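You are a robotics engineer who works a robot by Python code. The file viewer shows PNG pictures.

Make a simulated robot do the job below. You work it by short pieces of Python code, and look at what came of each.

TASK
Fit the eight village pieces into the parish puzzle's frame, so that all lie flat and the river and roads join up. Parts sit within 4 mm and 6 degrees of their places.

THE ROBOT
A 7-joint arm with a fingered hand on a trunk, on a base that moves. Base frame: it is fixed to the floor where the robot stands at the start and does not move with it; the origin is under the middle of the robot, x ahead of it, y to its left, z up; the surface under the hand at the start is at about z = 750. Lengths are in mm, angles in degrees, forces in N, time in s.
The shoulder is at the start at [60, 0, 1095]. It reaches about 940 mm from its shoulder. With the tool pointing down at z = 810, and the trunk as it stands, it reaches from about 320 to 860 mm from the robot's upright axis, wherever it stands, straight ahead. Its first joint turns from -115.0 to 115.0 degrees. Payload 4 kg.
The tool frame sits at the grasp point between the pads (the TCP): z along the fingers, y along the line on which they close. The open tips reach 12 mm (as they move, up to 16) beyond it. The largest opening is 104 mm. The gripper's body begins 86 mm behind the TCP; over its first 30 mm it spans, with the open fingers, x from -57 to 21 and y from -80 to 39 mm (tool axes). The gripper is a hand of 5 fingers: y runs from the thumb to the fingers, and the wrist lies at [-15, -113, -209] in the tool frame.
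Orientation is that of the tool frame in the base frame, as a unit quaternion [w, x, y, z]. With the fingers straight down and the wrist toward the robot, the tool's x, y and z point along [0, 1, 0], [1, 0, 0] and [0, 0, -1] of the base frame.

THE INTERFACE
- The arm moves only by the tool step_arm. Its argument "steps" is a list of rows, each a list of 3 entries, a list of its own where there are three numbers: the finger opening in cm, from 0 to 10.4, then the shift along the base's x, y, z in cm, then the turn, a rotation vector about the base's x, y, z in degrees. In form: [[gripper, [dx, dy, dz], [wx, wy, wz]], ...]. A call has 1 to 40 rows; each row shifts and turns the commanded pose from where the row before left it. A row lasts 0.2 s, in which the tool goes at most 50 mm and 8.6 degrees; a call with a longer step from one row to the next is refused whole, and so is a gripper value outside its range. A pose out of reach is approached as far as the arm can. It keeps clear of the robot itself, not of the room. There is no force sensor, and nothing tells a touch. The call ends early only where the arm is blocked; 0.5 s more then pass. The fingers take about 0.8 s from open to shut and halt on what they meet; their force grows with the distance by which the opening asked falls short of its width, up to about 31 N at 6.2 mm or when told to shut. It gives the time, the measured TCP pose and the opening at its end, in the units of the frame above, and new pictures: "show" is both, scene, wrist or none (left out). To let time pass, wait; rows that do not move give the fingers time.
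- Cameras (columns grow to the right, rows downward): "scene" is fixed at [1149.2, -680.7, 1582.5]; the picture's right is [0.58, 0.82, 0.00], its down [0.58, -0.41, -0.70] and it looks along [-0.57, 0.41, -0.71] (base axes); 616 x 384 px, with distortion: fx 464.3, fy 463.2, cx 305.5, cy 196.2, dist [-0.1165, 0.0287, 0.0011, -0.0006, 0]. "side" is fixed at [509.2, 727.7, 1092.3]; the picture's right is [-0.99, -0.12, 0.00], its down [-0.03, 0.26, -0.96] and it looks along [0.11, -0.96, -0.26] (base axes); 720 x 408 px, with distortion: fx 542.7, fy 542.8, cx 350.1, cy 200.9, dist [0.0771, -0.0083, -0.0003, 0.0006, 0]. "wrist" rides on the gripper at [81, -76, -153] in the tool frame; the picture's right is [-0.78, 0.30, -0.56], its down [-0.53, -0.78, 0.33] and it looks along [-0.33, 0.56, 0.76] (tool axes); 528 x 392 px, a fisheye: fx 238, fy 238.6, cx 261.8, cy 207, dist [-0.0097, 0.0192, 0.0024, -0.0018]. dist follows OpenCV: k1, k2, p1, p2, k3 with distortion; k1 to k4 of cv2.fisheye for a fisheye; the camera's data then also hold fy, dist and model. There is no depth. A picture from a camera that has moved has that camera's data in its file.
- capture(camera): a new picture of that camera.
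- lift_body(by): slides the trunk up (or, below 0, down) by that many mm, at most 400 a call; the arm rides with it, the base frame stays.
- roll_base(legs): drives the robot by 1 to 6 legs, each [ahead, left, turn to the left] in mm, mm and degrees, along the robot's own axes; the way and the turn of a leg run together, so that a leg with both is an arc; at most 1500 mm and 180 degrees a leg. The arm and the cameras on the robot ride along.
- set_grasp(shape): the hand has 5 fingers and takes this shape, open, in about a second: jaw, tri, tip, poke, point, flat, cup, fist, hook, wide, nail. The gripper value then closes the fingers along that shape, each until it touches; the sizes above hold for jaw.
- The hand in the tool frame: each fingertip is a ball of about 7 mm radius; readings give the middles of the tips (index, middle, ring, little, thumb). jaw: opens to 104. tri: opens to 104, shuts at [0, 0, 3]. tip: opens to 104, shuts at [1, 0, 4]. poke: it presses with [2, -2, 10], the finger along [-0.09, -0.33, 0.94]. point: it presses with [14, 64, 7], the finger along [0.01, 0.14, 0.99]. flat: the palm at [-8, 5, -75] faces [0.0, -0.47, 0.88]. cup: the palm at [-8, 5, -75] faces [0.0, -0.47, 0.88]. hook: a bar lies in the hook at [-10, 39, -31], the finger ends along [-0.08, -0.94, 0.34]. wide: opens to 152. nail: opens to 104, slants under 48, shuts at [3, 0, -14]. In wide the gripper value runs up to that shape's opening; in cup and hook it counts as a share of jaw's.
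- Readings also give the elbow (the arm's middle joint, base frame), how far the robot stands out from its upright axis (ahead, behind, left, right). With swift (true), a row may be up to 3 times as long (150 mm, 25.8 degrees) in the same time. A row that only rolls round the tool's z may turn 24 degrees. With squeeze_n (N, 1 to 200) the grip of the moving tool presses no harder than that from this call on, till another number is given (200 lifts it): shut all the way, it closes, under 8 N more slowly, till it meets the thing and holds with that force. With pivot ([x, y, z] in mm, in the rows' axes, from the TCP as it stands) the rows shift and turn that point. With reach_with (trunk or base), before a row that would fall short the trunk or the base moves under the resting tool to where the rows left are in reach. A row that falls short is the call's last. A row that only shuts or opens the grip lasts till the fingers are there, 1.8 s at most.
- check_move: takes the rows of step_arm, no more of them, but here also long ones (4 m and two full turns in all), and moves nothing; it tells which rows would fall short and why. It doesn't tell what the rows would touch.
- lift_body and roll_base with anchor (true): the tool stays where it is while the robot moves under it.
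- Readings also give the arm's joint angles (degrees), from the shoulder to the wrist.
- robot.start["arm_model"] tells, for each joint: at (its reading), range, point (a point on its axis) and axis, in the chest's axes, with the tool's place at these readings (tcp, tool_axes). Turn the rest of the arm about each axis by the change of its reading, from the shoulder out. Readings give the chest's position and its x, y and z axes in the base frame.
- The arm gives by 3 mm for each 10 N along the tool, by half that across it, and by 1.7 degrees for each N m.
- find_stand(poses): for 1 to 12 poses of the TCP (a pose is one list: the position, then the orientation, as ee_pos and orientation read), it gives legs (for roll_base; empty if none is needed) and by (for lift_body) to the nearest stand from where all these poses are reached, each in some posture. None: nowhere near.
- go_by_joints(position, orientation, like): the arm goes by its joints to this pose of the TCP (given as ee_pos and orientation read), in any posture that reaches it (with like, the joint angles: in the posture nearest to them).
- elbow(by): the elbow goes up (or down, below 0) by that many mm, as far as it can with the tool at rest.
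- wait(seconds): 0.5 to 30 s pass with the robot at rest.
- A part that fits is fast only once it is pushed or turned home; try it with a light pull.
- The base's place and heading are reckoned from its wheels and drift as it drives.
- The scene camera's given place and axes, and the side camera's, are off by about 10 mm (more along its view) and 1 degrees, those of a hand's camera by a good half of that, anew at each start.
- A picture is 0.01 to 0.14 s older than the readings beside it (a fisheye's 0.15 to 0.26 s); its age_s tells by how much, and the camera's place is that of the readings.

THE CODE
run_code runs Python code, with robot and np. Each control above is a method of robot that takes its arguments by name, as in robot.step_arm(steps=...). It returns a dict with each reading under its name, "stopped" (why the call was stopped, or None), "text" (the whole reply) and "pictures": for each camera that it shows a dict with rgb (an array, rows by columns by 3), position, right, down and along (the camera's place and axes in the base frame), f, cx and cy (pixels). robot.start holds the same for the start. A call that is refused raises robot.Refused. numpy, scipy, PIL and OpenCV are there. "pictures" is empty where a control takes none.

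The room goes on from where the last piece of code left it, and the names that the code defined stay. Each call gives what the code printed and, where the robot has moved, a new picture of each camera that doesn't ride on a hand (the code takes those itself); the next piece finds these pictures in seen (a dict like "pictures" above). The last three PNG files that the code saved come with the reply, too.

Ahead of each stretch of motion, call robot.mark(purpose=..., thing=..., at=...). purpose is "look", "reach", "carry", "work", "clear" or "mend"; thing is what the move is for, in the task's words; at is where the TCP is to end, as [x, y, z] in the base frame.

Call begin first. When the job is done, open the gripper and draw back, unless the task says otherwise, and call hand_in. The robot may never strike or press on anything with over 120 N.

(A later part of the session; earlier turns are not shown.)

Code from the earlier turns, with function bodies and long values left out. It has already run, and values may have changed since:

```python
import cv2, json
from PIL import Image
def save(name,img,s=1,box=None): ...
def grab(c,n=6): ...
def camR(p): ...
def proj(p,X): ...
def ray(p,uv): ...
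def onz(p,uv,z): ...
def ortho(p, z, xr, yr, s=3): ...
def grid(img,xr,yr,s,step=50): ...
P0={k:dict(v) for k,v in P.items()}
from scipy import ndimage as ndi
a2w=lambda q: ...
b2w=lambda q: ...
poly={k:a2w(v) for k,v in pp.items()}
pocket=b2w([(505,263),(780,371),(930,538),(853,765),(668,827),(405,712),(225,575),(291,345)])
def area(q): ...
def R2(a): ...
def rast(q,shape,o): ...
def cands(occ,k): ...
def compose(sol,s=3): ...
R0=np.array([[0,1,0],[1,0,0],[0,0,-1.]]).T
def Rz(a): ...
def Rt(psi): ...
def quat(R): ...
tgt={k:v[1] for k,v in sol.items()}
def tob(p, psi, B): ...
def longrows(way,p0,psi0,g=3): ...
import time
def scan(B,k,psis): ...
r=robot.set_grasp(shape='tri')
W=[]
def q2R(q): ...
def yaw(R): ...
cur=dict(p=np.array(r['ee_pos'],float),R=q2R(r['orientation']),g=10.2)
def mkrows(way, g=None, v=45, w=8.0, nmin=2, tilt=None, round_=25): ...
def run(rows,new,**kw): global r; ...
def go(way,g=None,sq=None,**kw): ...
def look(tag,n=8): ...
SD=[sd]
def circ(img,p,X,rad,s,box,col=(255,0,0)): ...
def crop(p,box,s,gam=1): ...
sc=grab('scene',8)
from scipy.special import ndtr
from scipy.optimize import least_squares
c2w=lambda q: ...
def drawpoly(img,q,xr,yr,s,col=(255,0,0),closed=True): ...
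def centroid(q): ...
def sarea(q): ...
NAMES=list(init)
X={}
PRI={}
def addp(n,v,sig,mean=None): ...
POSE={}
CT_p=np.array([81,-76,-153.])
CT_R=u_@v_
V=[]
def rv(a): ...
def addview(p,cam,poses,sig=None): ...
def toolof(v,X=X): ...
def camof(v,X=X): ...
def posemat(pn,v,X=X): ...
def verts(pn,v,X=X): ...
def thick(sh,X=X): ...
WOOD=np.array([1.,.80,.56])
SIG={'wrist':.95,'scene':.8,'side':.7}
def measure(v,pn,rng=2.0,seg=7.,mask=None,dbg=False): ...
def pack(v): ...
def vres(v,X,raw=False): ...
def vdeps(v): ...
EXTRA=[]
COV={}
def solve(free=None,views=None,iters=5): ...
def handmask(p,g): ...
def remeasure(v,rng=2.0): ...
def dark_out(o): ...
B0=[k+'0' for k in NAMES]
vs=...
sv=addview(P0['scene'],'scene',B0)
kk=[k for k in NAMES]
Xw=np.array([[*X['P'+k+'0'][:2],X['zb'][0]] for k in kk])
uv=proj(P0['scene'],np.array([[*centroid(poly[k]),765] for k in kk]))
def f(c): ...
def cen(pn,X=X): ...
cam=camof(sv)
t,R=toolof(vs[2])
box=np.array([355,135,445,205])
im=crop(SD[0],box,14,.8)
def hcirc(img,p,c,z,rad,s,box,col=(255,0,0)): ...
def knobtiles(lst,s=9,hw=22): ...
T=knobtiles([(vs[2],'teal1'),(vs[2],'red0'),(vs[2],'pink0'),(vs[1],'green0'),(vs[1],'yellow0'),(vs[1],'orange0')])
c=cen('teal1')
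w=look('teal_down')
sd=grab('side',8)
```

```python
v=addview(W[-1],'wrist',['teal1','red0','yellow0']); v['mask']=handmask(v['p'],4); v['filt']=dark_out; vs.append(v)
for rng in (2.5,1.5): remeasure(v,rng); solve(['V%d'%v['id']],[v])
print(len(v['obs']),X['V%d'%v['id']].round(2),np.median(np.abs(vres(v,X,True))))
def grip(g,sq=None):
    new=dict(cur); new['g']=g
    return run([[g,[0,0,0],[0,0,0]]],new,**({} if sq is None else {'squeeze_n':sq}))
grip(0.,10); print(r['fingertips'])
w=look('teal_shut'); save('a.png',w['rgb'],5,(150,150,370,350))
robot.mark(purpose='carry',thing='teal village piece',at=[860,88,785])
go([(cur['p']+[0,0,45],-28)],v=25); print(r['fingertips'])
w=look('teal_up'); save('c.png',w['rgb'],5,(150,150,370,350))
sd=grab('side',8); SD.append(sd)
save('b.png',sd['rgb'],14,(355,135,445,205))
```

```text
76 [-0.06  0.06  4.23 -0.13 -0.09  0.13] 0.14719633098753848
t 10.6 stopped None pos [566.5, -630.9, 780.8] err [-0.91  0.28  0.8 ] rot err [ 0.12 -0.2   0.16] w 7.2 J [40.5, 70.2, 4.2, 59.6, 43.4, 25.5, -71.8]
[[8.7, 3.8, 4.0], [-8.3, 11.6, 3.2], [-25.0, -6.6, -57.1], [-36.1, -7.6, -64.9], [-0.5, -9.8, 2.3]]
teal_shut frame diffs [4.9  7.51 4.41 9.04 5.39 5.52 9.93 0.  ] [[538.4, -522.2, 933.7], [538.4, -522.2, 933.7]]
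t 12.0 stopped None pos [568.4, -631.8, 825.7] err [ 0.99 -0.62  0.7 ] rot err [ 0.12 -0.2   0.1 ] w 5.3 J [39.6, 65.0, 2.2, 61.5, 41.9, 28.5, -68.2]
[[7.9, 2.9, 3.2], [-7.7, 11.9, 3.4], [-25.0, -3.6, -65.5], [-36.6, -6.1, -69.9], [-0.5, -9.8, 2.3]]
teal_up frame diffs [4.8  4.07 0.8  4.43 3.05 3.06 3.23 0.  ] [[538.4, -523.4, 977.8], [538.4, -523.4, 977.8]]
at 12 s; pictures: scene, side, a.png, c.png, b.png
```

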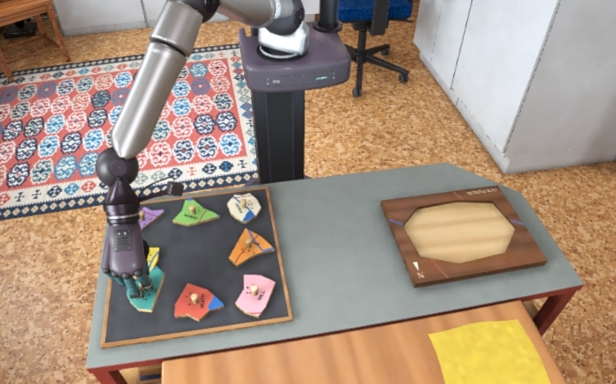

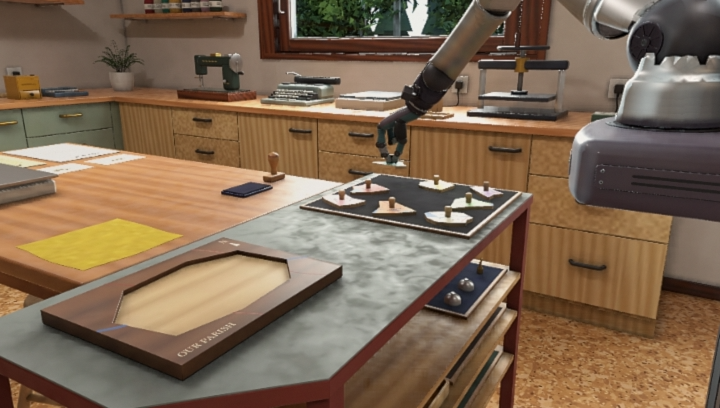

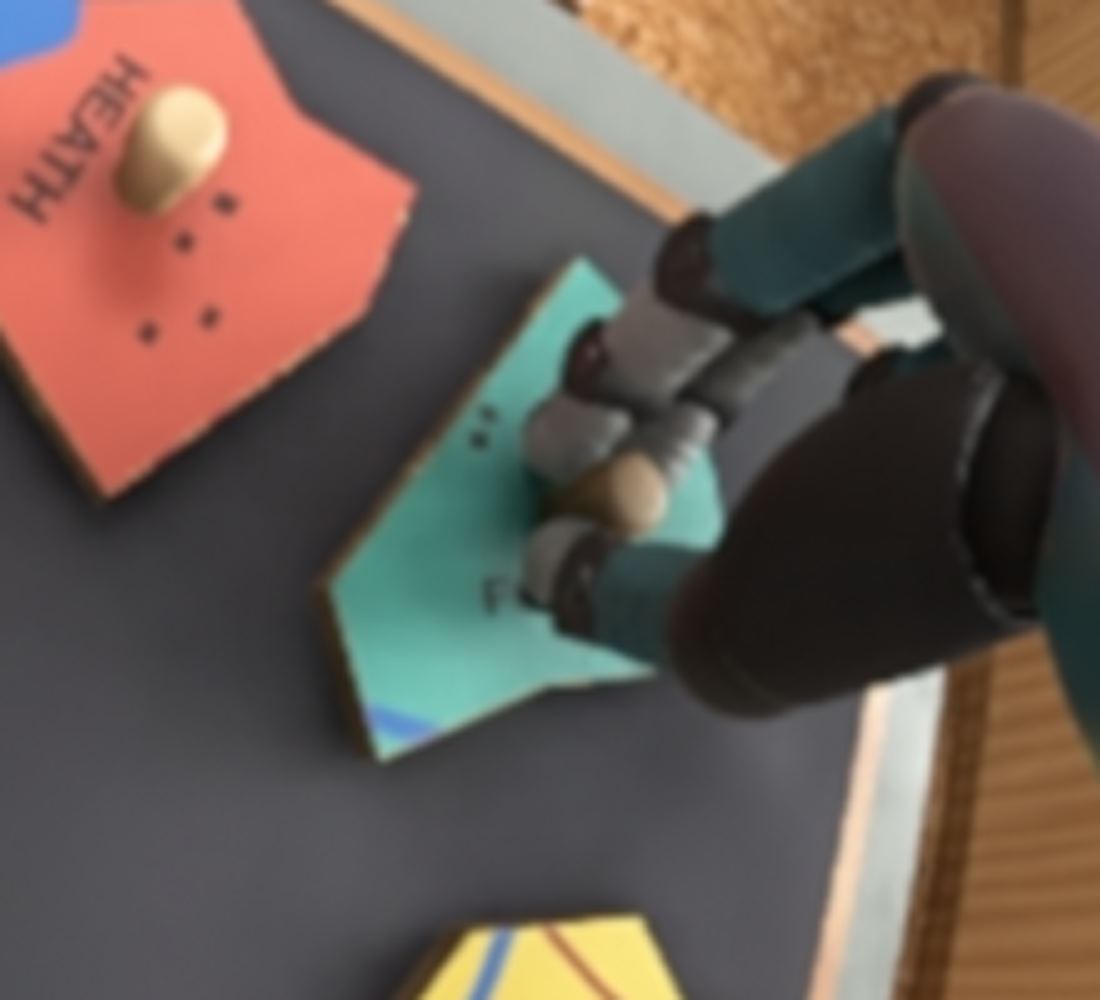

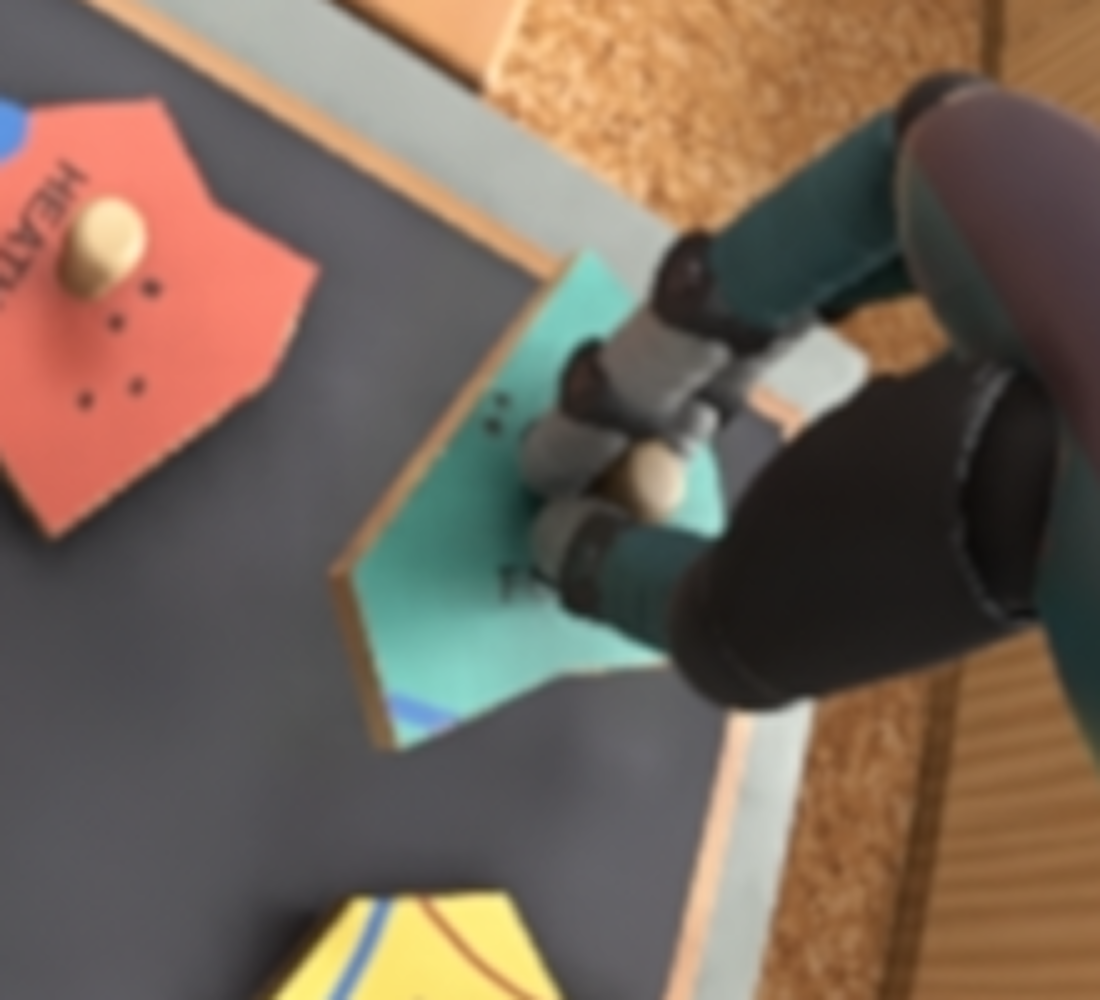

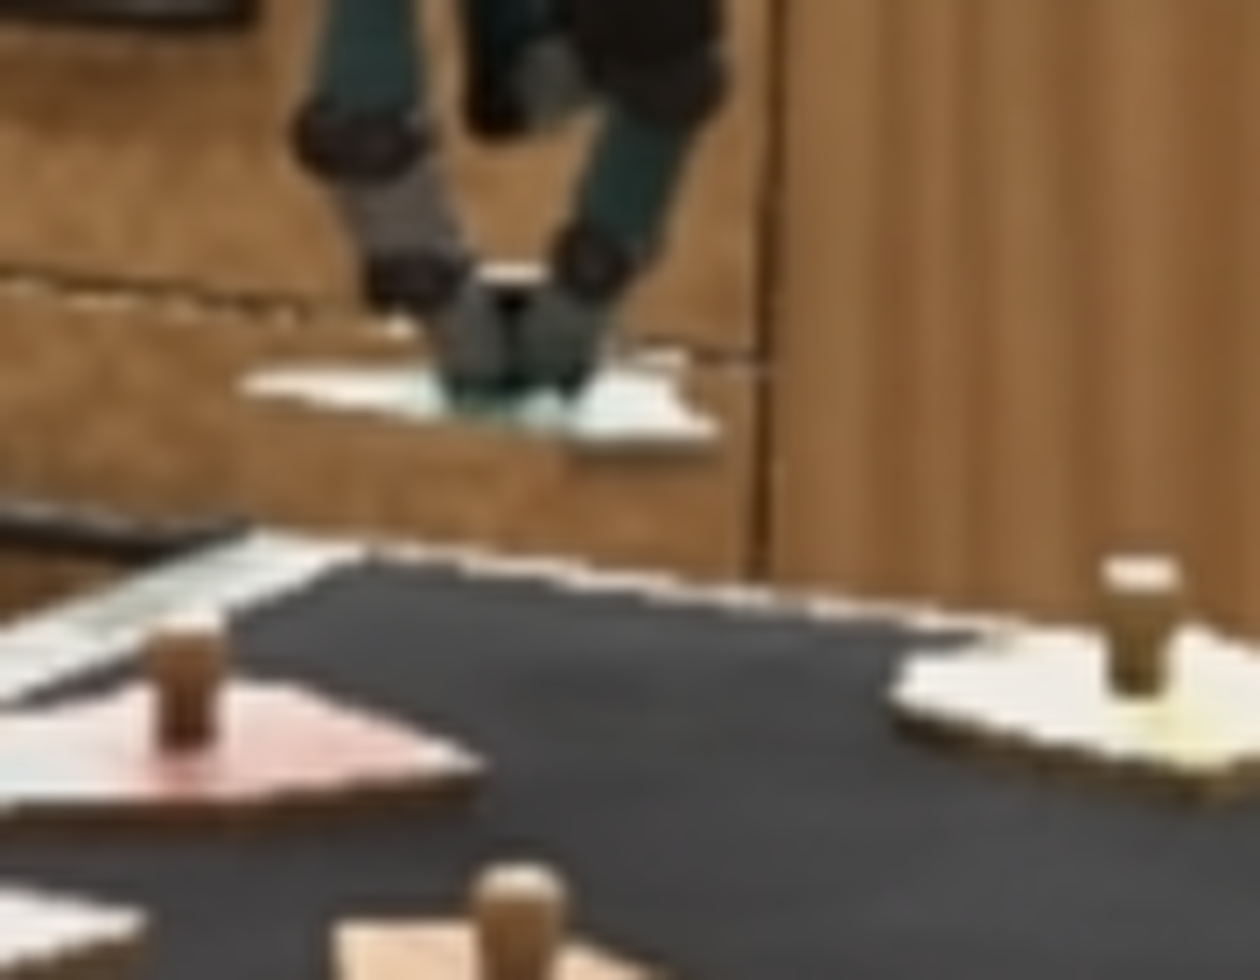

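```python
print([(w['tag'],w.get('age_s')) for w in W])
def hmask():
    m=np.zeros((392,528),np.uint8)
    pl=[(251,238),(259,215),(278,192),(335,160),(528,235),(528,392),(380,392),(330,305),(296,297),(280,283),(258,275),(251,262)]
    cv2.fillPoly(m,[np.array(pl,np.int32)],1); return m
def overlay(v,box,s,poses=None,obs=True,gam=1):
    cam=camof(v); box=np.array(box); im=crop(cam,box,s,gam)
    for pn in (poses or v['poses']):
        Q,up=verts(pn,v); D=np.vstack([np.linspace(Q[i],Q[(i+1)%len(Q)],8) for i in range(len(Q))])
        cv2.polylines(im,[np.round(((proj(cam,D)-box[:2]+.5)*s-.5)*16).astype(np.int32)],True,(255,0,255),1,cv2.LINE_AA,4)
    if obs and v['obs']:
        for o in v['obs']:
            u=(o['uv']-box[:2]+.5)*s-.5; cv2.circle(im,(int(round(u[0])),int(round(u[1]))),2,(0,255,0) if o['sd']<.3 else (255,255,0),-1)
    return im
def fitview(v,free,rngs=(3.5,2.5,1.5)):
    for rng in rngs: remeasure(v,rng); solve(free,[v])
    print(v['p'].get('tag'),'n',len(v['obs']),'med',np.median(np.abs(vres(v,X,True))).round(3))
    for n in free: print('  ',n,X[n].round(2),'+-',COV[n].round(2))
def heldinit(pn,frm,v,sig=(4,4,6,4,6,6)):
    t,R=toolof(v); Rh=R@R0.T; tp,Rp=posemat(frm,v); d=Rh.T@(tp-t); M=Rh.T@Rp
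    addp('P'+pn,[d[0],d[1],np.degrees(np.arctan2(M[1,0],M[0,0])),d[2],0,0],sig); POSE[pn]=(POSE[frm][0],'held')
def knob_in_tool(pn,v,h=12):
    t,R=toolof(v); tp,Rp=posemat(pn,v); return R.T@(tp+Rp@np.r_[centroid(X['S'+POSE[pn][0]].reshape(-1,2)),h]-t)
PRI['V%d'%vs[-1]['id']]=(np.zeros(6),np.array([1,1,5,.15,.15,.15]))
v5=addview(W[4],'wrist',['red0','yellow0']); v5['mask']=hmask(); v5['filt']=dark_out
fitview(v5,['V%d'%v5['id']]); print('knob before closing, tool frame',knob_in_tool('teal1',v5))
heldinit('tealH0','teal1',v5); v5['poses'].append('tealH0'); X['PtealH0'][:2]+=[0,-2]
fitview(v5,['PtealH0'],(4,3,2,1.5)); print(knob_in_tool('tealH0',v5))
v6=addview(W[5],'wrist',['red0','yellow0','pink0']); v6['mask']=hmask(); v6['filt']=dark_out
fitview(v6,['V%d'%v6['id']])
addp('PtealH1',X['PtealH0'],(4,4,6,5,8,8)); POSE['tealH1']=('teal','held'); v6['poses'].append('tealH1'); X['PtealH1'][3]+=3
fitview(v6,['PtealH1'],(4,3,2,1.5)); print(knob_in_tool('tealH1',v6))
Image.fromarray(np.hstack([overlay(v5,(195,185,315,315),6),overlay(v6,(195,185,315,315),6)])).save('a.png')
```

```text
[('start', 0.227), ('in1', 0.221), ('teal_pre', 0.21), ('teal_down', 0.224), ('teal_shut', 0.22), ('teal_up', 0.216)]
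teal_shut n 58 med 0.107
   V6 [-0.11 -0.17 -0.5  -0.23 -0.08  0.11] +- [0.05 0.06 0.1  0.08 0.06 0.03]
knob before closing, tool frame [-2.18309096  0.03260906  5.70411973]
teal_shut n 79 med 0.079
   PtealH0 [  0.71  -4.26  28.24 -18.08   0.37  -0.07] +- [0.27 0.49 0.18 1.34 1.2  0.77]
[-4.2007617   0.53345609  6.07825064]
teal_up n 85 med 0.112
   V7 [-0.6   0.1  -0.59 -0.08  0.04  0.02] +- [0.09 0.09 0.1  0.05 0.05 0.02]
teal_up n 89 med 0.127
   PtealH1 [ -0.6  -11.81  32.83 -15.7    1.94   0.76] +- [3.99 3.72 5.91 4.97 7.99 8.  ]
[-12.09191742  -0.61332694   3.70425231]
at 12 s; pictures: a.png
```

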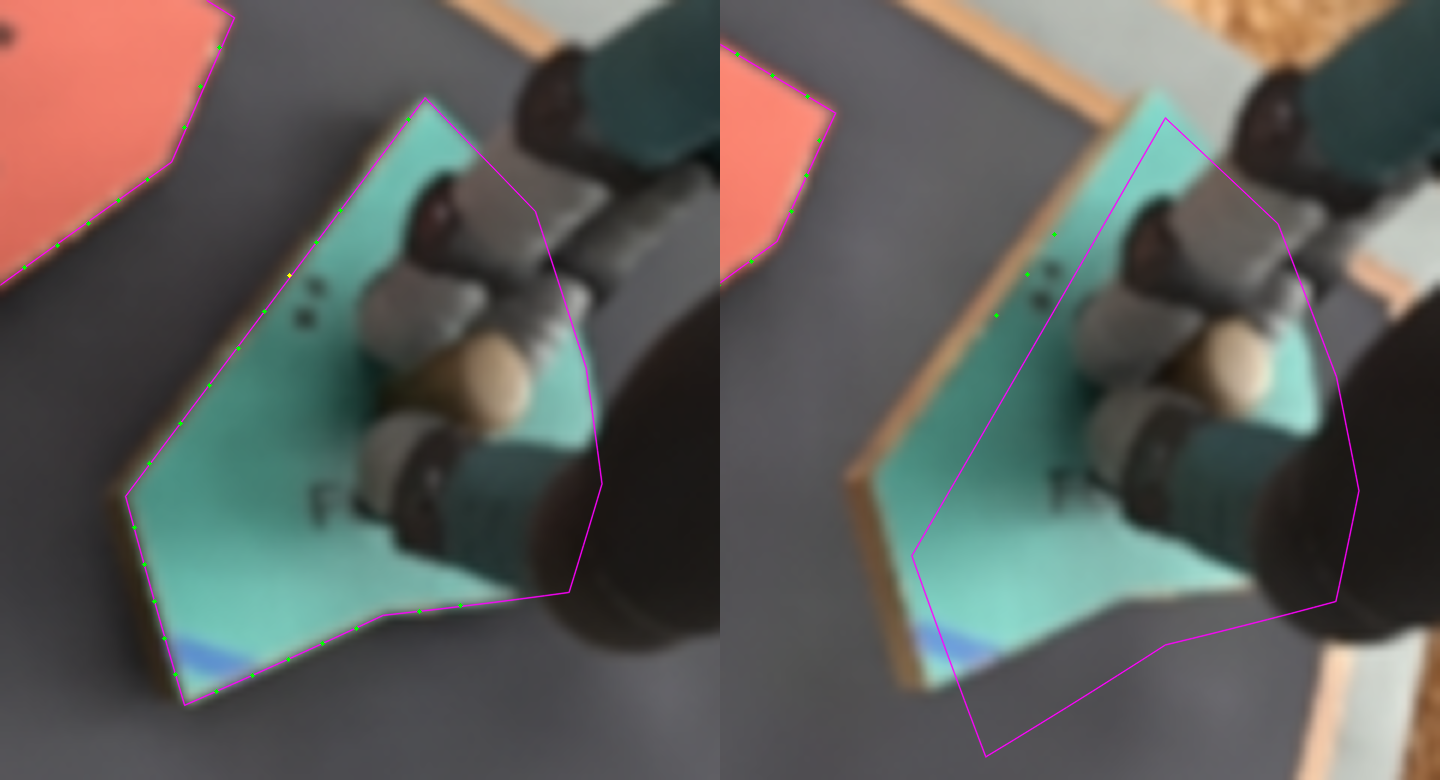

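```python
from scipy.optimize import minimize
COL={}
for k in NAMES:
    O=[o['cin'] for v in vs[:3] for o in v['obs'] if POSE[o['pn']][0]==k]; COL[k]=np.median(O,0)
print({k:c.round() for k,c in COL.items()})
def simmap(img,k):
    f=img+8.; ch=f/f.sum(-1,keepdims=True); c=(COL[k]+8)/(COL[k]+8).sum()
    s=np.exp(-((ch-c)**2).sum(-1)/(2*(.05 if k in('teal','green','red') else .028)**2))
    s*=np.clip((img.sum(-1)/COL[k].sum()-(.45 if k in('white','pink','purple') else .25))/.15,0,1)
    return s.astype(np.float32)
def coarse(v,pn,idx=(0,1,2,3),spread=(4,4,5,4,3,3),n=400,seed=0):
    k=POSE[pn][0]; S=cv2.GaussianBlur(simmap(v['p']['f32'],k),(0,0),.8); M=1-(v['mask'] if v.get('mask') is not None else 0*S)
    cam=camof(v); a0=X['P'+pn].copy(); idx=[i for i in idx if i<len(a0)]; sp=np.array(spread,float)[idx]
    q=X['S'+k].reshape(-1,2); pts=[];nr=[]
    for i in range(len(q)):
        e=q[(i+1)%len(q)]-q[i]; L=np.linalg.norm(e); m=max(1,int(L/3))
        for t in (np.arange(m)+.5)/m: pts.append(q[i]+e*t); nr.append([e[1]/L,-e[0]/L])
    pts=np.array(pts);nr=np.array(nr); A=np.vstack([pts-nr*1.2,pts-nr*3,pts+nr*1.2,pts+nr*3]); sgn=np.repeat([1,.6,-1,-.6],len(pts))
    def sc(d):
        Y=dict(X); a=a0.copy(); a[idx]+=d*sp; Y['P'+pn]=a; t,R=posemat(pn,v,Y); u=proj(cam,t+A@R[:,:2].T)
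        val=ndi.map_coordinates(S,[u[:,1],u[:,0]],order=1); return -(val*sgn).sum()+.5*(d@d)
    rs=np.random.RandomState(seed); D=np.vstack([np.zeros(len(idx)),rs.randn(n,len(idx))]); E=np.array([sc(d) for d in D])
    best=min((minimize(sc,D[j],method='Nelder-Mead',options=dict(xatol=.02,fatol=.02,initial_simplex=D[j]+np.vstack([np.zeros(len(idx)),.4*np.eye(len(idx))]))) for j in E.argsort()[:4]),key=lambda o:o.fun)
    X['P'+pn][idx]=a0[idx]+best.x*sp; print('coarse',pn,X['P'+pn].round(1),round(best.fun,1))
X['PtealH1'][:]=X['PtealH0']; coarse(v6,'tealH1',idx=range(6))
fitview(v6,['PtealH1'],(2.5,2,1.5)); print(knob_in_tool('tealH1',v6))
Image.fromarray(overlay(v6,(195,185,315,315),8)).save('a.png')
```

```text
{'pink': array([252., 206., 210.]), 'red': array([235., 138., 122.]), 'teal': array([123., 203., 189.]), 'orange': array([251., 183., 111.]), 'white': array([252., 243., 216.]), 'green': array([161., 206., 121.]), 'yellow': array([251., 233., 130.]), 'purple': array([201., 166., 217.])}
coarse tealH1 [  5.   -7.1  28.7 -19.5   1.6   0.7] -66.9
teal_up n 100 med 0.081
   PtealH1 [  0.29  -4.11  29.25 -18.3    2.21  -0.52] +- [2.4  1.49 1.79 4.5  3.17 6.26]
[-4.44214013  0.01471169  6.30740209]
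at 12 s; pictures: a.png
```

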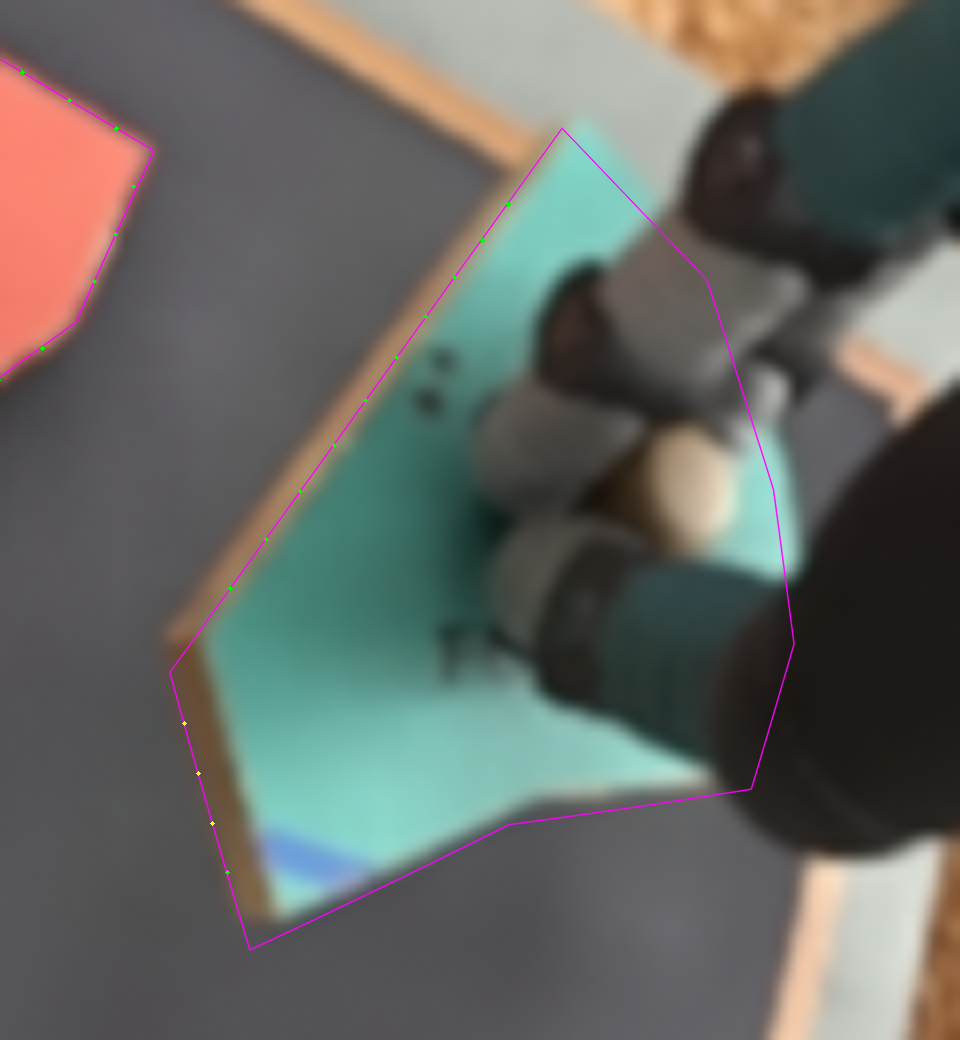

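```python
def simmap(img,k):
    img=np.maximum(np.asarray(img,float),0); f=img+5.; g=np.array([.335,.328,.337]); ch=f/f.sum(-1,keepdims=True)-g; c=(COL[k]+5)/(COL[k]+5).sum()-g
    br=img.sum(-1)/COL[k].sum()
    if k=='white':
        return (np.exp(-((ch-c)**2).sum(-1)/(2*.035**2))*np.clip((br-.55)/.15,0,1)).astype(np.float32)
    a=(ch@c)/(c@c); ang=np.degrees(np.arccos(np.clip((ch@c)/np.linalg.norm(c)/(np.linalg.norm(ch,axis=-1)+1e-9),-1,1)))
    tol={'teal':35,'green':25,'purple':35,'pink':22,'red':14,'orange':12,'yellow':12}[k]
    return (np.clip((a-.3)/.45,0,1)*np.exp(-(ang/tol)**2/2)*np.clip((br-(.45 if k in('pink','orange','yellow') else .25))/.15,0,1)).astype(np.float32)
def isblue(c): return c[2]>c[0]+35 and c[2]>c[1]+10 and c[2]>110
def okin(o):
    k=POSE[o['pn']][0]
    if k not in COL: return True
    return (simmap(o['cin'],k)>.3 or isblue(o['cin'])) and o['rms']<14 and dark_out(o)
v6['filt']=okin
X['PtealH1'][:]=X['PtealH0']; coarse(v6,'tealH1',idx=range(6)); PRI['PtealH1']=(np.r_[X['PtealH1'][:4],0,0],np.array([6,6,6,6,10,10.]))
fitview(v6,['PtealH1'],(2.5,2,1.5)); print(knob_in_tool('tealH1',v6))
Image.fromarray(overlay(v6,(195,185,315,315),8)).save('a.png')
```

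```text
coarse tealH1 [  5.9  -7.9  28.8 -21.3   2.    0.3] -78.5
teal_up n 97 med 0.148
   PtealH1 [ -8.86  -5.    28.31 -25.1   -8.01  -7.7 ] +- [2.69 2.37 2.6  5.52 8.66 7.01]
[ -3.196322   -10.62103587  13.36090796]
at 12 s; pictures: a.png
```

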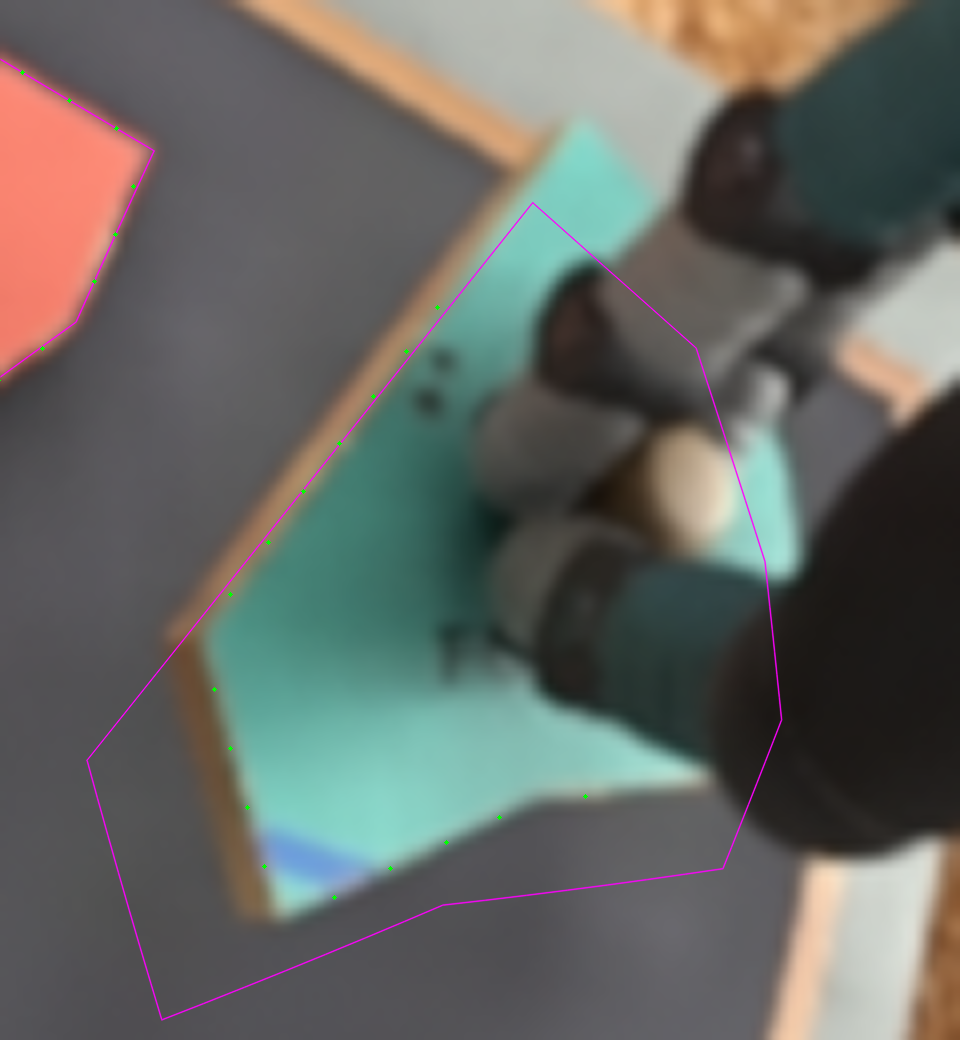

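```python
def vres(v,X,raw=False,reweight=None):
    cam=camof(v,X); pts=[];meta=[]
    for pn,(i,t,uv,nr,sd) in v['pk'].items():
        Q,up=verts(pn,v,X); pts.append(Q[i]*(1-t[:,None])+Q[(i+1)%len(Q)]*t[:,None]); meta.append((uv,nr,sd))
    out=[]
    if pts:
        u=proj(cam,np.vstack(pts)); uv,nr,sd=[np.concatenate([m[j] for m in meta]) for j in range(3)]
        e=((u-uv)*nr).sum(1)
        if raw: return e
        e=e/sd/v.get('infl',1.)
        if reweight is not None: v['wt']=1/np.sqrt(1+(e/reweight)**2)
        out.append(e*v['wt'])
    if 'tips' in v:
        t,R=toolof(v,X); out.append(((proj(cam,t+v['tips'][0]@R.T)-v['tips'][1])/1.5).ravel())
    return np.concatenate(out) if out else np.zeros(0)
def solve(free=None,views=None,iters=7):
    free=[n for n in X if free is None or n in free]; views=[v for v in (V if views is None else views) if v['obs'] is not None]
    off={};N=0
    for n in free: off[n]=N; N+=X[n].size
    blocks=[((lambda X,v=v:vres(v,X)),vdeps(v)) for v in views]+EXTRA
    for it in range(iters):
        for v in views: vres(v,X,reweight=[8,4,2.5][it] if it<3 else 2.)
        Hm=np.zeros((N,N));g=np.zeros(N);cost=0
        for f,deps in blocks:
            deps=[n for n in deps if n in off]
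            if not deps: continue
            r0=f(X); cost+=r0@r0; cols=[];idx=[]
            if len(r0)==0: continue
            for n in deps:
                for j in range(X[n].size):
                    X[n][j]+=1e-3; cols.append((f(X)-r0)/1e-3); X[n][j]-=1e-3; idx.append(off[n]+j)
            J=np.array(cols).T; idx=np.array(idx); Hm[np.ix_(idx,idx)]+=J.T@J; g[idx]+=J.T@r0
        for n in free:
            m,s=PRI[n]; i=np.arange(off[n],off[n]+X[n].size); Hm[i,i]+=1/s**2; g[i]+=(X[n]-m)/s**2
        d=-np.linalg.solve(Hm,g)
        for n in free: X[n]+=d[off[n]:off[n]+X[n].size]
        if it>2 and np.abs(d).max()<.01: break
    sd=np.sqrt(np.diag(np.linalg.inv(Hm)))
    for n in free: COV[n]=sd[off[n]:off[n]+X[n].size]
    return cost
X['PtealH1'][:]=PRI['PtealH1'][0]
fitview(v6,['PtealH1'],(2.5,2,1.5)); print(knob_in_tool('tealH1',v6))
Image.fromarray(overlay(v6,(195,185,315,315),8)).save('a.png')
for v in vs[:3]: PRI['V%d'%v['id']]=(np.zeros(6),np.array([1,1,1,.15,.15,.15]))
t0=time.time(); print(solve(),time.time()-t0)
for n in X:
    if n[0] in 'VCz' or 'H' in n: print(n,X[n].round(2),COV[n].round(2))
```

```text
teal_up n 100 med 0.067
   PtealH1 [  2.93  -4.79  28.   -17.35   3.78   3.18] +- [0.29 0.54 0.24 1.5  1.06 0.85]
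[-5.44421027  3.43782166  5.37547349]
309.38581583176034 7.9237096309661865
zb [762.93] [1.1]
Cwrist [ 6.41 -8.26 -2.29 -0.04  0.16 -0.  ] [0.88 0.91 1.15 0.12 0.1  0.15]
Cscene [17.77  5.3  -1.89 -0.49  0.13  0.75] [2.21 1.93 2.39 0.07 0.14 0.14]
Cside [0. 0. 0. 0. 0. 0.] [12.  12.  20.   1.2  1.2  1.2]
V0 [ 0.49 -0.18  0.2   0.05  0.05 -0.06] [0.73 0.83 0.59 0.09 0.08 0.07]
V1 [ 1.13 -0.45  0.01  0.01  0.16 -0.04] [0.37 0.38 0.36 0.08 0.08 0.06]
V2 [-0.59  0.83  1.17  0.08 -0.04 -0.06] [0.34 0.33 0.34 0.08 0.09 0.06]
V3 [ 1.35  1.46 -0.41  0.13 -0.06  0.51] [1.17 1.15 0.66 0.13 0.11 0.1 ]
V5 [ 0.09  0.08  4.94 -0.1  -0.06  0.05] [0.31 0.31 0.34 0.1  0.09 0.07]
V6 [ 0.07 -0.33 -0.05 -0.09 -0.11  0.07] [0.3  0.31 0.33 0.09 0.08 0.06]
PtealH0 [  0.98  -4.53  28.16 -18.43  -0.19   0.13] [1.16 1.23 1.16 1.83 1.58 1.  ]
V7 [-0.39  0.19 -0.   -0.02  0.1  -0.04] [0.3  0.31 0.31 0.08 0.08 0.06]
PtealH1 [  3.18  -5.05  27.93 -17.68   3.32   3.33] [1.18 1.27 1.18 1.99 1.35 1.05]
at 12 s; pictures: a.png
```

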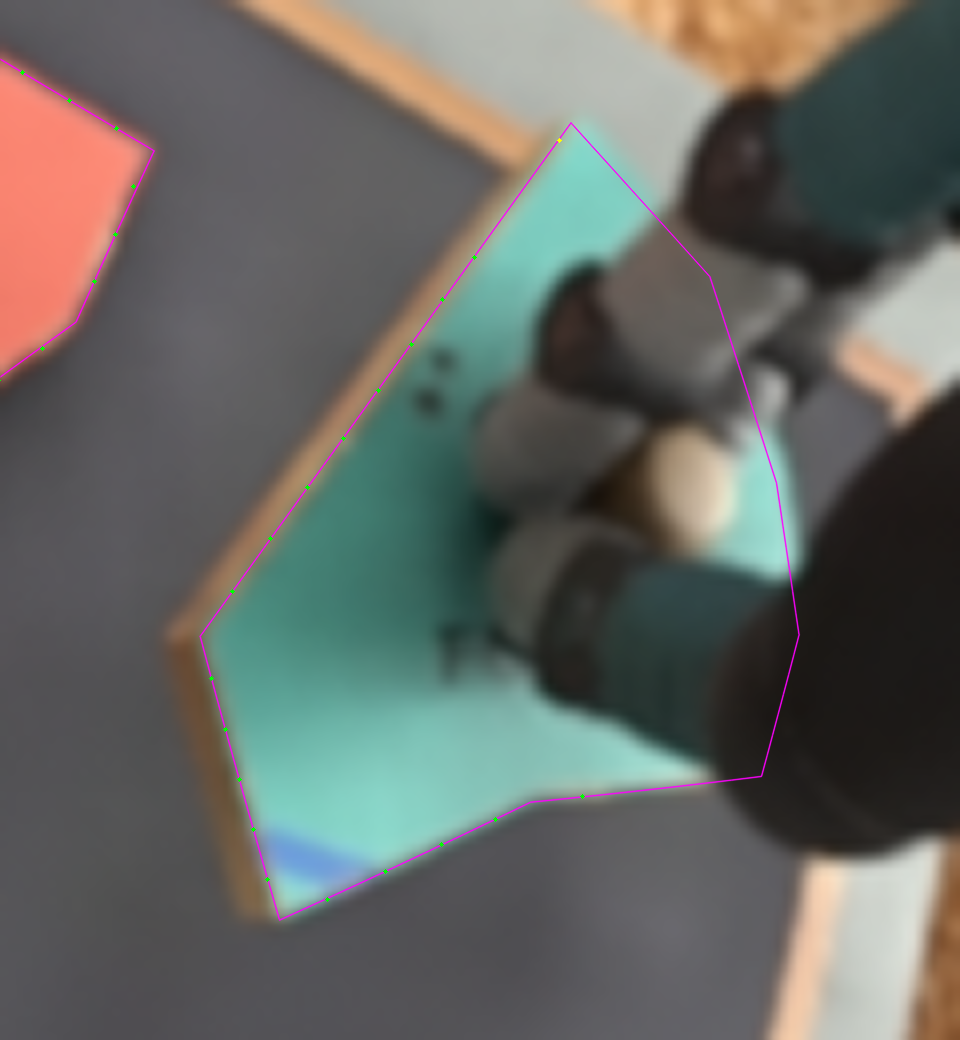

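```python
import inspect
def measure(v,pn,rng=2.0,seg=7.,mask=None):
    cam=camof(v); img=v['p']['f32']; H,Wd=img.shape[:2]; sh=POSE[pn][0]
    Q,up=verts(pn,v); n=len(Q); out=[]; sg=SIG[v['cam']]; th=thick(sh)
    ds=np.arange(-rng,rng+.01,.1)
    if POSE[pn][1]=='held': seg=5.
    for i in range(n):
        a,b=Q[i],Q[(i+1)%n]; e=b-a; L=np.linalg.norm(e); nw=np.cross(e/L,up)*(-1 if sh=='pocket' else 1)
        ua,ub=proj(cam,np.array([a,b])); Lp=np.linalg.norm(ub-ua); m=2.2/Lp
        if Lp<6.5: continue
        ns=max(1,int(round((Lp-4.4)/seg))); hl=(Lp-4.4)/ns/2
        for s in range(ns):
            t=m+(1-2*m)*(s+.5)/ns; x=a+e*t
            u0,u1,u2,u3=proj(cam,np.array([x,x+e/L*.5,x+nw*.5,x-up*th]))
            if not(8<u0[0]<Wd-9 and 8<u0[1]<H-9): continue
            if v['cam']=='wrist' and np.hypot(u0[0]-261.8,u0[1]-207)>252: continue
            tg=(u1-u0)/np.linalg.norm(u1-u0); nr=np.array([-tg[1],tg[0]]); nr*=np.sign(nr@(u2-u0))
            w=max(0.,nr@(u3-u0)); wide=w>4.5
            lo=-2.0-rng; hi=2.0+rng+w
            if wide: hi=min(2.0+rng,w-1.5)
            Rr=int(max(hi,-lo)+hl+2); xs=np.arange(max(0,int(u0[0])-Rr),min(Wd,int(u0[0])+Rr+1)); ys=np.arange(max(0,int(u0[1])-Rr),min(H,int(u0[1])+Rr+1))
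            gx,gy=np.meshgrid(xs,ys); dx=gx-u0[0];dy=gy-u0[1]; d=dx*nr[0]+dy*nr[1]; al=dx*tg[0]+dy*tg[1]
            sel=(np.abs(al)<=hl)&(d>=lo)&(d<=hi); n0=sel.sum()
            if mask is not None: sel&=mask[gy,gx]==0
            if sel.sum()<max(10,.6*n0) or (sel&(d<-1.8)).sum()<3 or (sel&(d>1.5+(0 if wide else w))).sum()<3: continue
            I=img[gy[sel],gx[sel]]; d=d[sel]
            F1=ndtr((d[None]-ds[:,None])/sg)
            if wide or w<.15: Bm=np.stack([1-F1,F1],-1); reg=None
            else:
                F2=ndtr((d[None]-ds[:,None]-w)/sg); Bm=np.stack([1-F1,F2,F1-F2],-1); reg=True
            A=np.einsum('kni,knj->kij',Bm,Bm)+1e-6*np.eye(Bm.shape[2]); y=np.einsum('kni,nc->kic',Bm,I)
            if reg:
                if sh in('pocket','outer'): hue=np.array([1,.62,.42]); s0,ss=75.,25.
                else: hue=WOOD; s0,ss=160.,55.
                hn=hue/np.linalg.norm(hue); Pm=(np.eye(3)-np.outer(hn,hn))*(6/8.)**2+np.outer(hn,hn)*(6/(ss*np.linalg.norm(hue)))**2; mu=hue*s0
                AA=np.einsum('kij,cd->kicjd',A,np.eye(3)).reshape(-1,9,9); yy=y.reshape(-1,9).copy()
                AA[:,6:,6:]+=Pm; yy[:,6:]+=Pm@mu
                co=np.linalg.solve(AA,yy[...,None])[...,0]; ex=np.einsum('ki,ij,kj->k',co[:,6:]-mu,Pm,co[:,6:]-mu); co=co.reshape(-1,3,3)
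            else: co=np.linalg.solve(A,y); ex=0
            E=((np.einsum('kni,kic->knc',Bm,co)-I[None])**2).sum((1,2))+ex
            j=E.argmin()
            if j==0 or j==len(ds)-1: continue
            cv_=E[j-1]+E[j+1]-2*E[j]; dl=ds[j]-.1*(E[j+1]-E[j-1])/(2*cv_)
            rms=np.sqrt(E[j]/I.size); sd=np.sqrt(2*max(rms,2.5)**2/(cv_/.01))
            sd=np.sqrt(.12**2+(3*sd)**2)
            if sd>.7: continue
            t2=t+al[sel].mean()/Lp
            out.append(dict(pn=pn,i=i,t=t,uv=u0+dl*nr,nr=nr,sd=sd,w=w,wide=wide,rms=rms,dl=dl,cin=co[j,0],cout=co[j,1],co=co[j]))
    return out
def dark_out(o): return POSE[o['pn']][1]!='board' or o.get('wide') or (o['cout'].max()<125 and np.ptp(o['cout'])<28)
def hmask():
    m=np.zeros((392,528),np.uint8)
    a=np.array([(462,450),(485,385),(525,360),(532,295),(585,245),(630,228),(668,195),(682,135),(735,80),(800,65),(900,-20),(1100,-170),(1300,-150),(2700,400),(2700,1700),(1500,1700),(1100,950),(800,870),(725,830),(700,780),(620,735),(535,710),(485,650),(480,560),(500,520)])/8+[194.5,184.5]
    cv2.fillPoly(m,[np.round(a*16).astype(np.int32)],1,shift=4)
    b=np.array([(750,460),(790,435),(830,420),(845,440),(800,520),(785,565),(725,550),(745,510)])/8+[194.5,184.5]
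    cv2.fillPoly(m,[np.round(b*16).astype(np.int32)],0,shift=4)
    return m
for v in (v5,v6): v['mask']=hmask(); v['filt']=okin
fitview(v6,['PtealH1'],(3,2,1.5)); print(knob_in_tool('tealH1',v6))
fitview(v5,['PtealH0'],(2,1.5))
Image.fromarray(np.hstack([overlay(v5,(205,190,305,310),7),overlay(v6,(205,190,305,310),7)])).save('a.png')
# blur and thickness
for sg in (.8,.9,1.0,1.1,1.2):
    SIG['wrist']=sg; print(sg,np.median([o['rms'] for pn in vs[2]['poses'] for o in measure(vs[2],pn,1.5,mask=vs[2]['mask']) if o['w']<.15]))
```

```text
teal_up n 115 med 0.044
   PtealH1 [  3.21  -4.6   28.22 -15.92   2.79   2.23] +- [0.15 0.17 0.14 0.36 0.3  0.22]
[-5.10176634  3.52541201  3.93228895]
teal_shut n 90 med 0.044
   PtealH0 [  0.91  -4.37  28.13 -17.77  -0.42  -0.11] +- [0.14 0.16 0.14 0.35 0.28 0.25]
0.8 4.238078663318883
0.9 4.017288396429778
1.0 4.372632741013048
1.1 4.949881891130671
1.2 5.553929958177762
at 12 s; pictures: a.png
```

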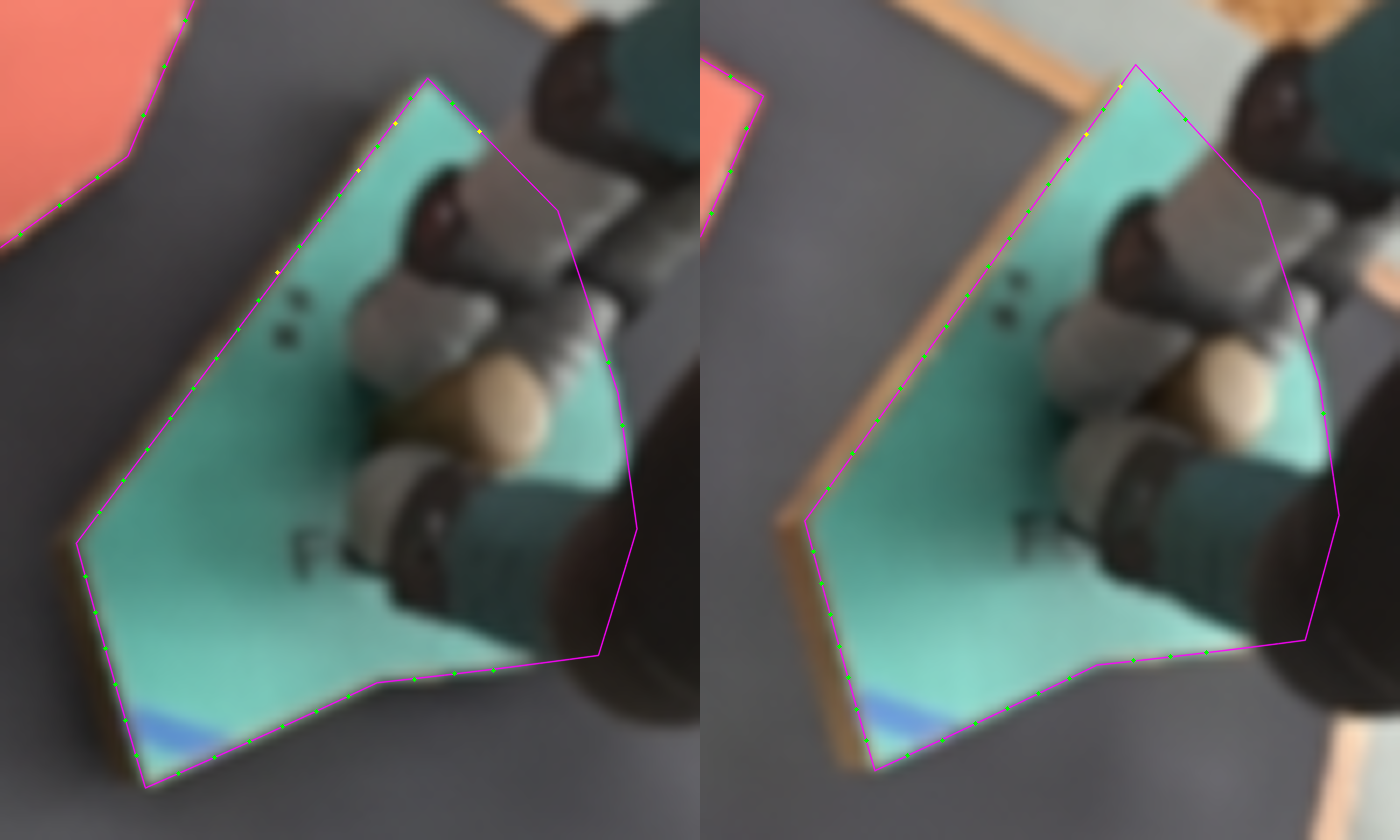

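```python
SIG['wrist']=.9
cam=camof(sv)
def s2w(q,z): return onz(cam,proj(P0['scene'],np.c_[q,np.full(len(q),765.)]),z)[:,:2]
zf=767.
q=s2w(pocket,zf); 
if sarea(q)<0: q=q[::-1]
fc=centroid(q); addp('Spocket',(q-fc).ravel(),3.); addp('Ppocket',[fc[0],fc[1],0],[30,30,10]); POSE['pocket']=('pocket','frame')
addp('zf',[zf],6); addp('dp',[7.],2); addp('tf',[16.],2)
for k in tgt: tgt[k]=s2w(tgt[k][None],zf)[0]
print(fc,tgt)
def fakeview(p,psi):
    v=dict(p=W[1],cam='wrist',id='x',R=Rt(psi),t=np.array(p,float)); return v
X['Vx']=np.zeros(6)
def fakecam(p,psi):
    c=X['Cwrist']; o={k:W[1][k] for k in ('f','fy','cx','cy','dist','model')}; R=Rt(psi)
    o['position']=np.array(p)+R@(CT_p+c[:3]); o['right'],o['down'],o['along']=rv(c[3:])@CT_R@R.T; return o
del X['Vx']
D=np.vstack([np.linspace(q[i],q[(i+1)%8],10) for i in range(8)]); D=np.c_[D,np.full(len(D),zf)]
hm=hmask(); cv2.fillPoly(hm,[np.array([(268,198),(215,262),(228,302),(290,285)],np.int32)],1)
def cover(p,psi,D=D):
    u=proj(fakecam(p,psi),D); ok=(u[:,0]>8)&(u[:,0]<519)&(u[:,1]>8)&(u[:,1]<383)&(np.hypot(u[:,0]-261.8,u[:,1]-207)<250)
    ui=np.clip(u.round().astype(int),0,[527,391]); return (ok&(hm[ui[:,1],ui[:,0]]==0)).mean()
for f in (.7,.75,.8,.85,.9,1):
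    p=cur['p'][:2]*(1-f)+f*tgt['teal']
    print(f,p.round(),[(z,round(cover([*p,z],-28-27*f),2)) for z in (810,840,870,900)])
```

```text
[793.81272127  37.19579903] {'yellow': array([794.22365731, 131.9923455 ]), 'teal': array([858.09867968, 106.08414863]), 'pink': array([742.88600974,  66.46411894]), 'green': array([722.99695565,  -8.83441508]), 'orange': array([764.05360237, -58.12440032]), 'red': array([820.86450581, -26.20905702]), 'purple': array([865.22930145,  33.00281223]), 'white': array([807.59076365,  50.77248652])}
0.7 [ 771. -115.] [(810, np.float64(0.44)), (840, np.float64(0.52)), (870, np.float64(0.65)), (900, np.float64(0.69))]
0.75 [785. -78.] [(810, np.float64(0.46)), (840, np.float64(0.52)), (870, np.float64(0.66)), (900, np.float64(0.72))]
0.8 [800. -41.] [(810, np.float64(0.52)), (840, np.float64(0.65)), (870, np.float64(0.81)), (900, np.float64(0.85))]
0.85 [814.  -5.] [(810, np.float64(0.61)), (840, np.float64(0.81)), (870, np.float64(0.84)), (900, np.float64(0.85))]
0.9 [829.  32.] [(810, np.float64(0.59)), (840, np.float64(0.74)), (870, np.float64(0.78)), (900, np.float64(0.81))]
1 [858. 106.] [(810, np.float64(0.5)), (840, np.float64(0.55)), (870, np.float64(0.59)), (900, np.float64(0.64))]
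at 12 s; pictures: none, as the robot has not moved
```

```python
def go(way,g=None,sq=None,hold=1,**kw):
    rows,new=mkrows(way,g,**kw); rows+=[[rows[-1][0],[0,0,0],[0,0,0]]]*hold
    c=robot.check_move(steps=rows)
    if not c['text'].startswith('every'): print(c['text']); raise RuntimeError('short')
    return run(rows,new,**({} if sq is None else {'squeeze_n':sq}))
def look(tag,n=8):
    robot.capture(camera='wrist')
    ps=[robot.capture(camera='wrist')['pictures']['wrist'] for _ in range(n)]
    ims=np.array([q['rgb'].astype(np.float32) for q in ps]); m=ims.mean((1,2,3))
    d=[np.abs(i/a-ims[-1]/m[-1]).mean()*m[-1] for i,a in zip(ims,m)]
    p=dict(ps[-1]); p['f32']=ims[[i for i in range(n) if d[i]<2.0]].mean(0); p['rgb']=np.clip(p['f32']+.5,0,255).astype(np.uint8)
    p['tag']=tag; p['read']=r; p['cmd']=dict(cur)
    if max(d)>2: print(tag,'frames differ',np.round(d,1))
    W.append(p); return p
robot.mark(purpose='carry',thing='teal village piece',at=[858,106,785])
go([((811,-12,868),-51)],v=42); print(r['fingertips'])
w=look('frame1'); save('a.png',w['rgb'],2.5)
v7=addview(w,'wrist',[],[.7,.7,.7,.12,.12,.12]); v7['mask']=hmask(); v7['filt']=okin
xr=(620,980);yr=(-170,240)
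im=ortho(camof(v7),zf,xr,yr,3.2); drawpoly(im,q,xr,yr,3.2); save('b.png',grid(im,xr,yr,3.2))
```

```text
t 16.9 stopped None pos [813.2, -11.5, 867.3] err [ 2.2  0.5 -0.7] rot err [0.14 0.29 0.15] w 5.9 J [-71.6, 79.5, -73.1, 73.3, 51.6, 46.3, 40.2]
[[7.8, 4.7, 4.0], [-9.5, 11.0, 2.7], [-25.0, -3.6, -65.5], [-37.2, -6.5, -71.7], [0.6, -11.4, 2.0]]
at 17 s; pictures: scene, side, a.png, b.png
```

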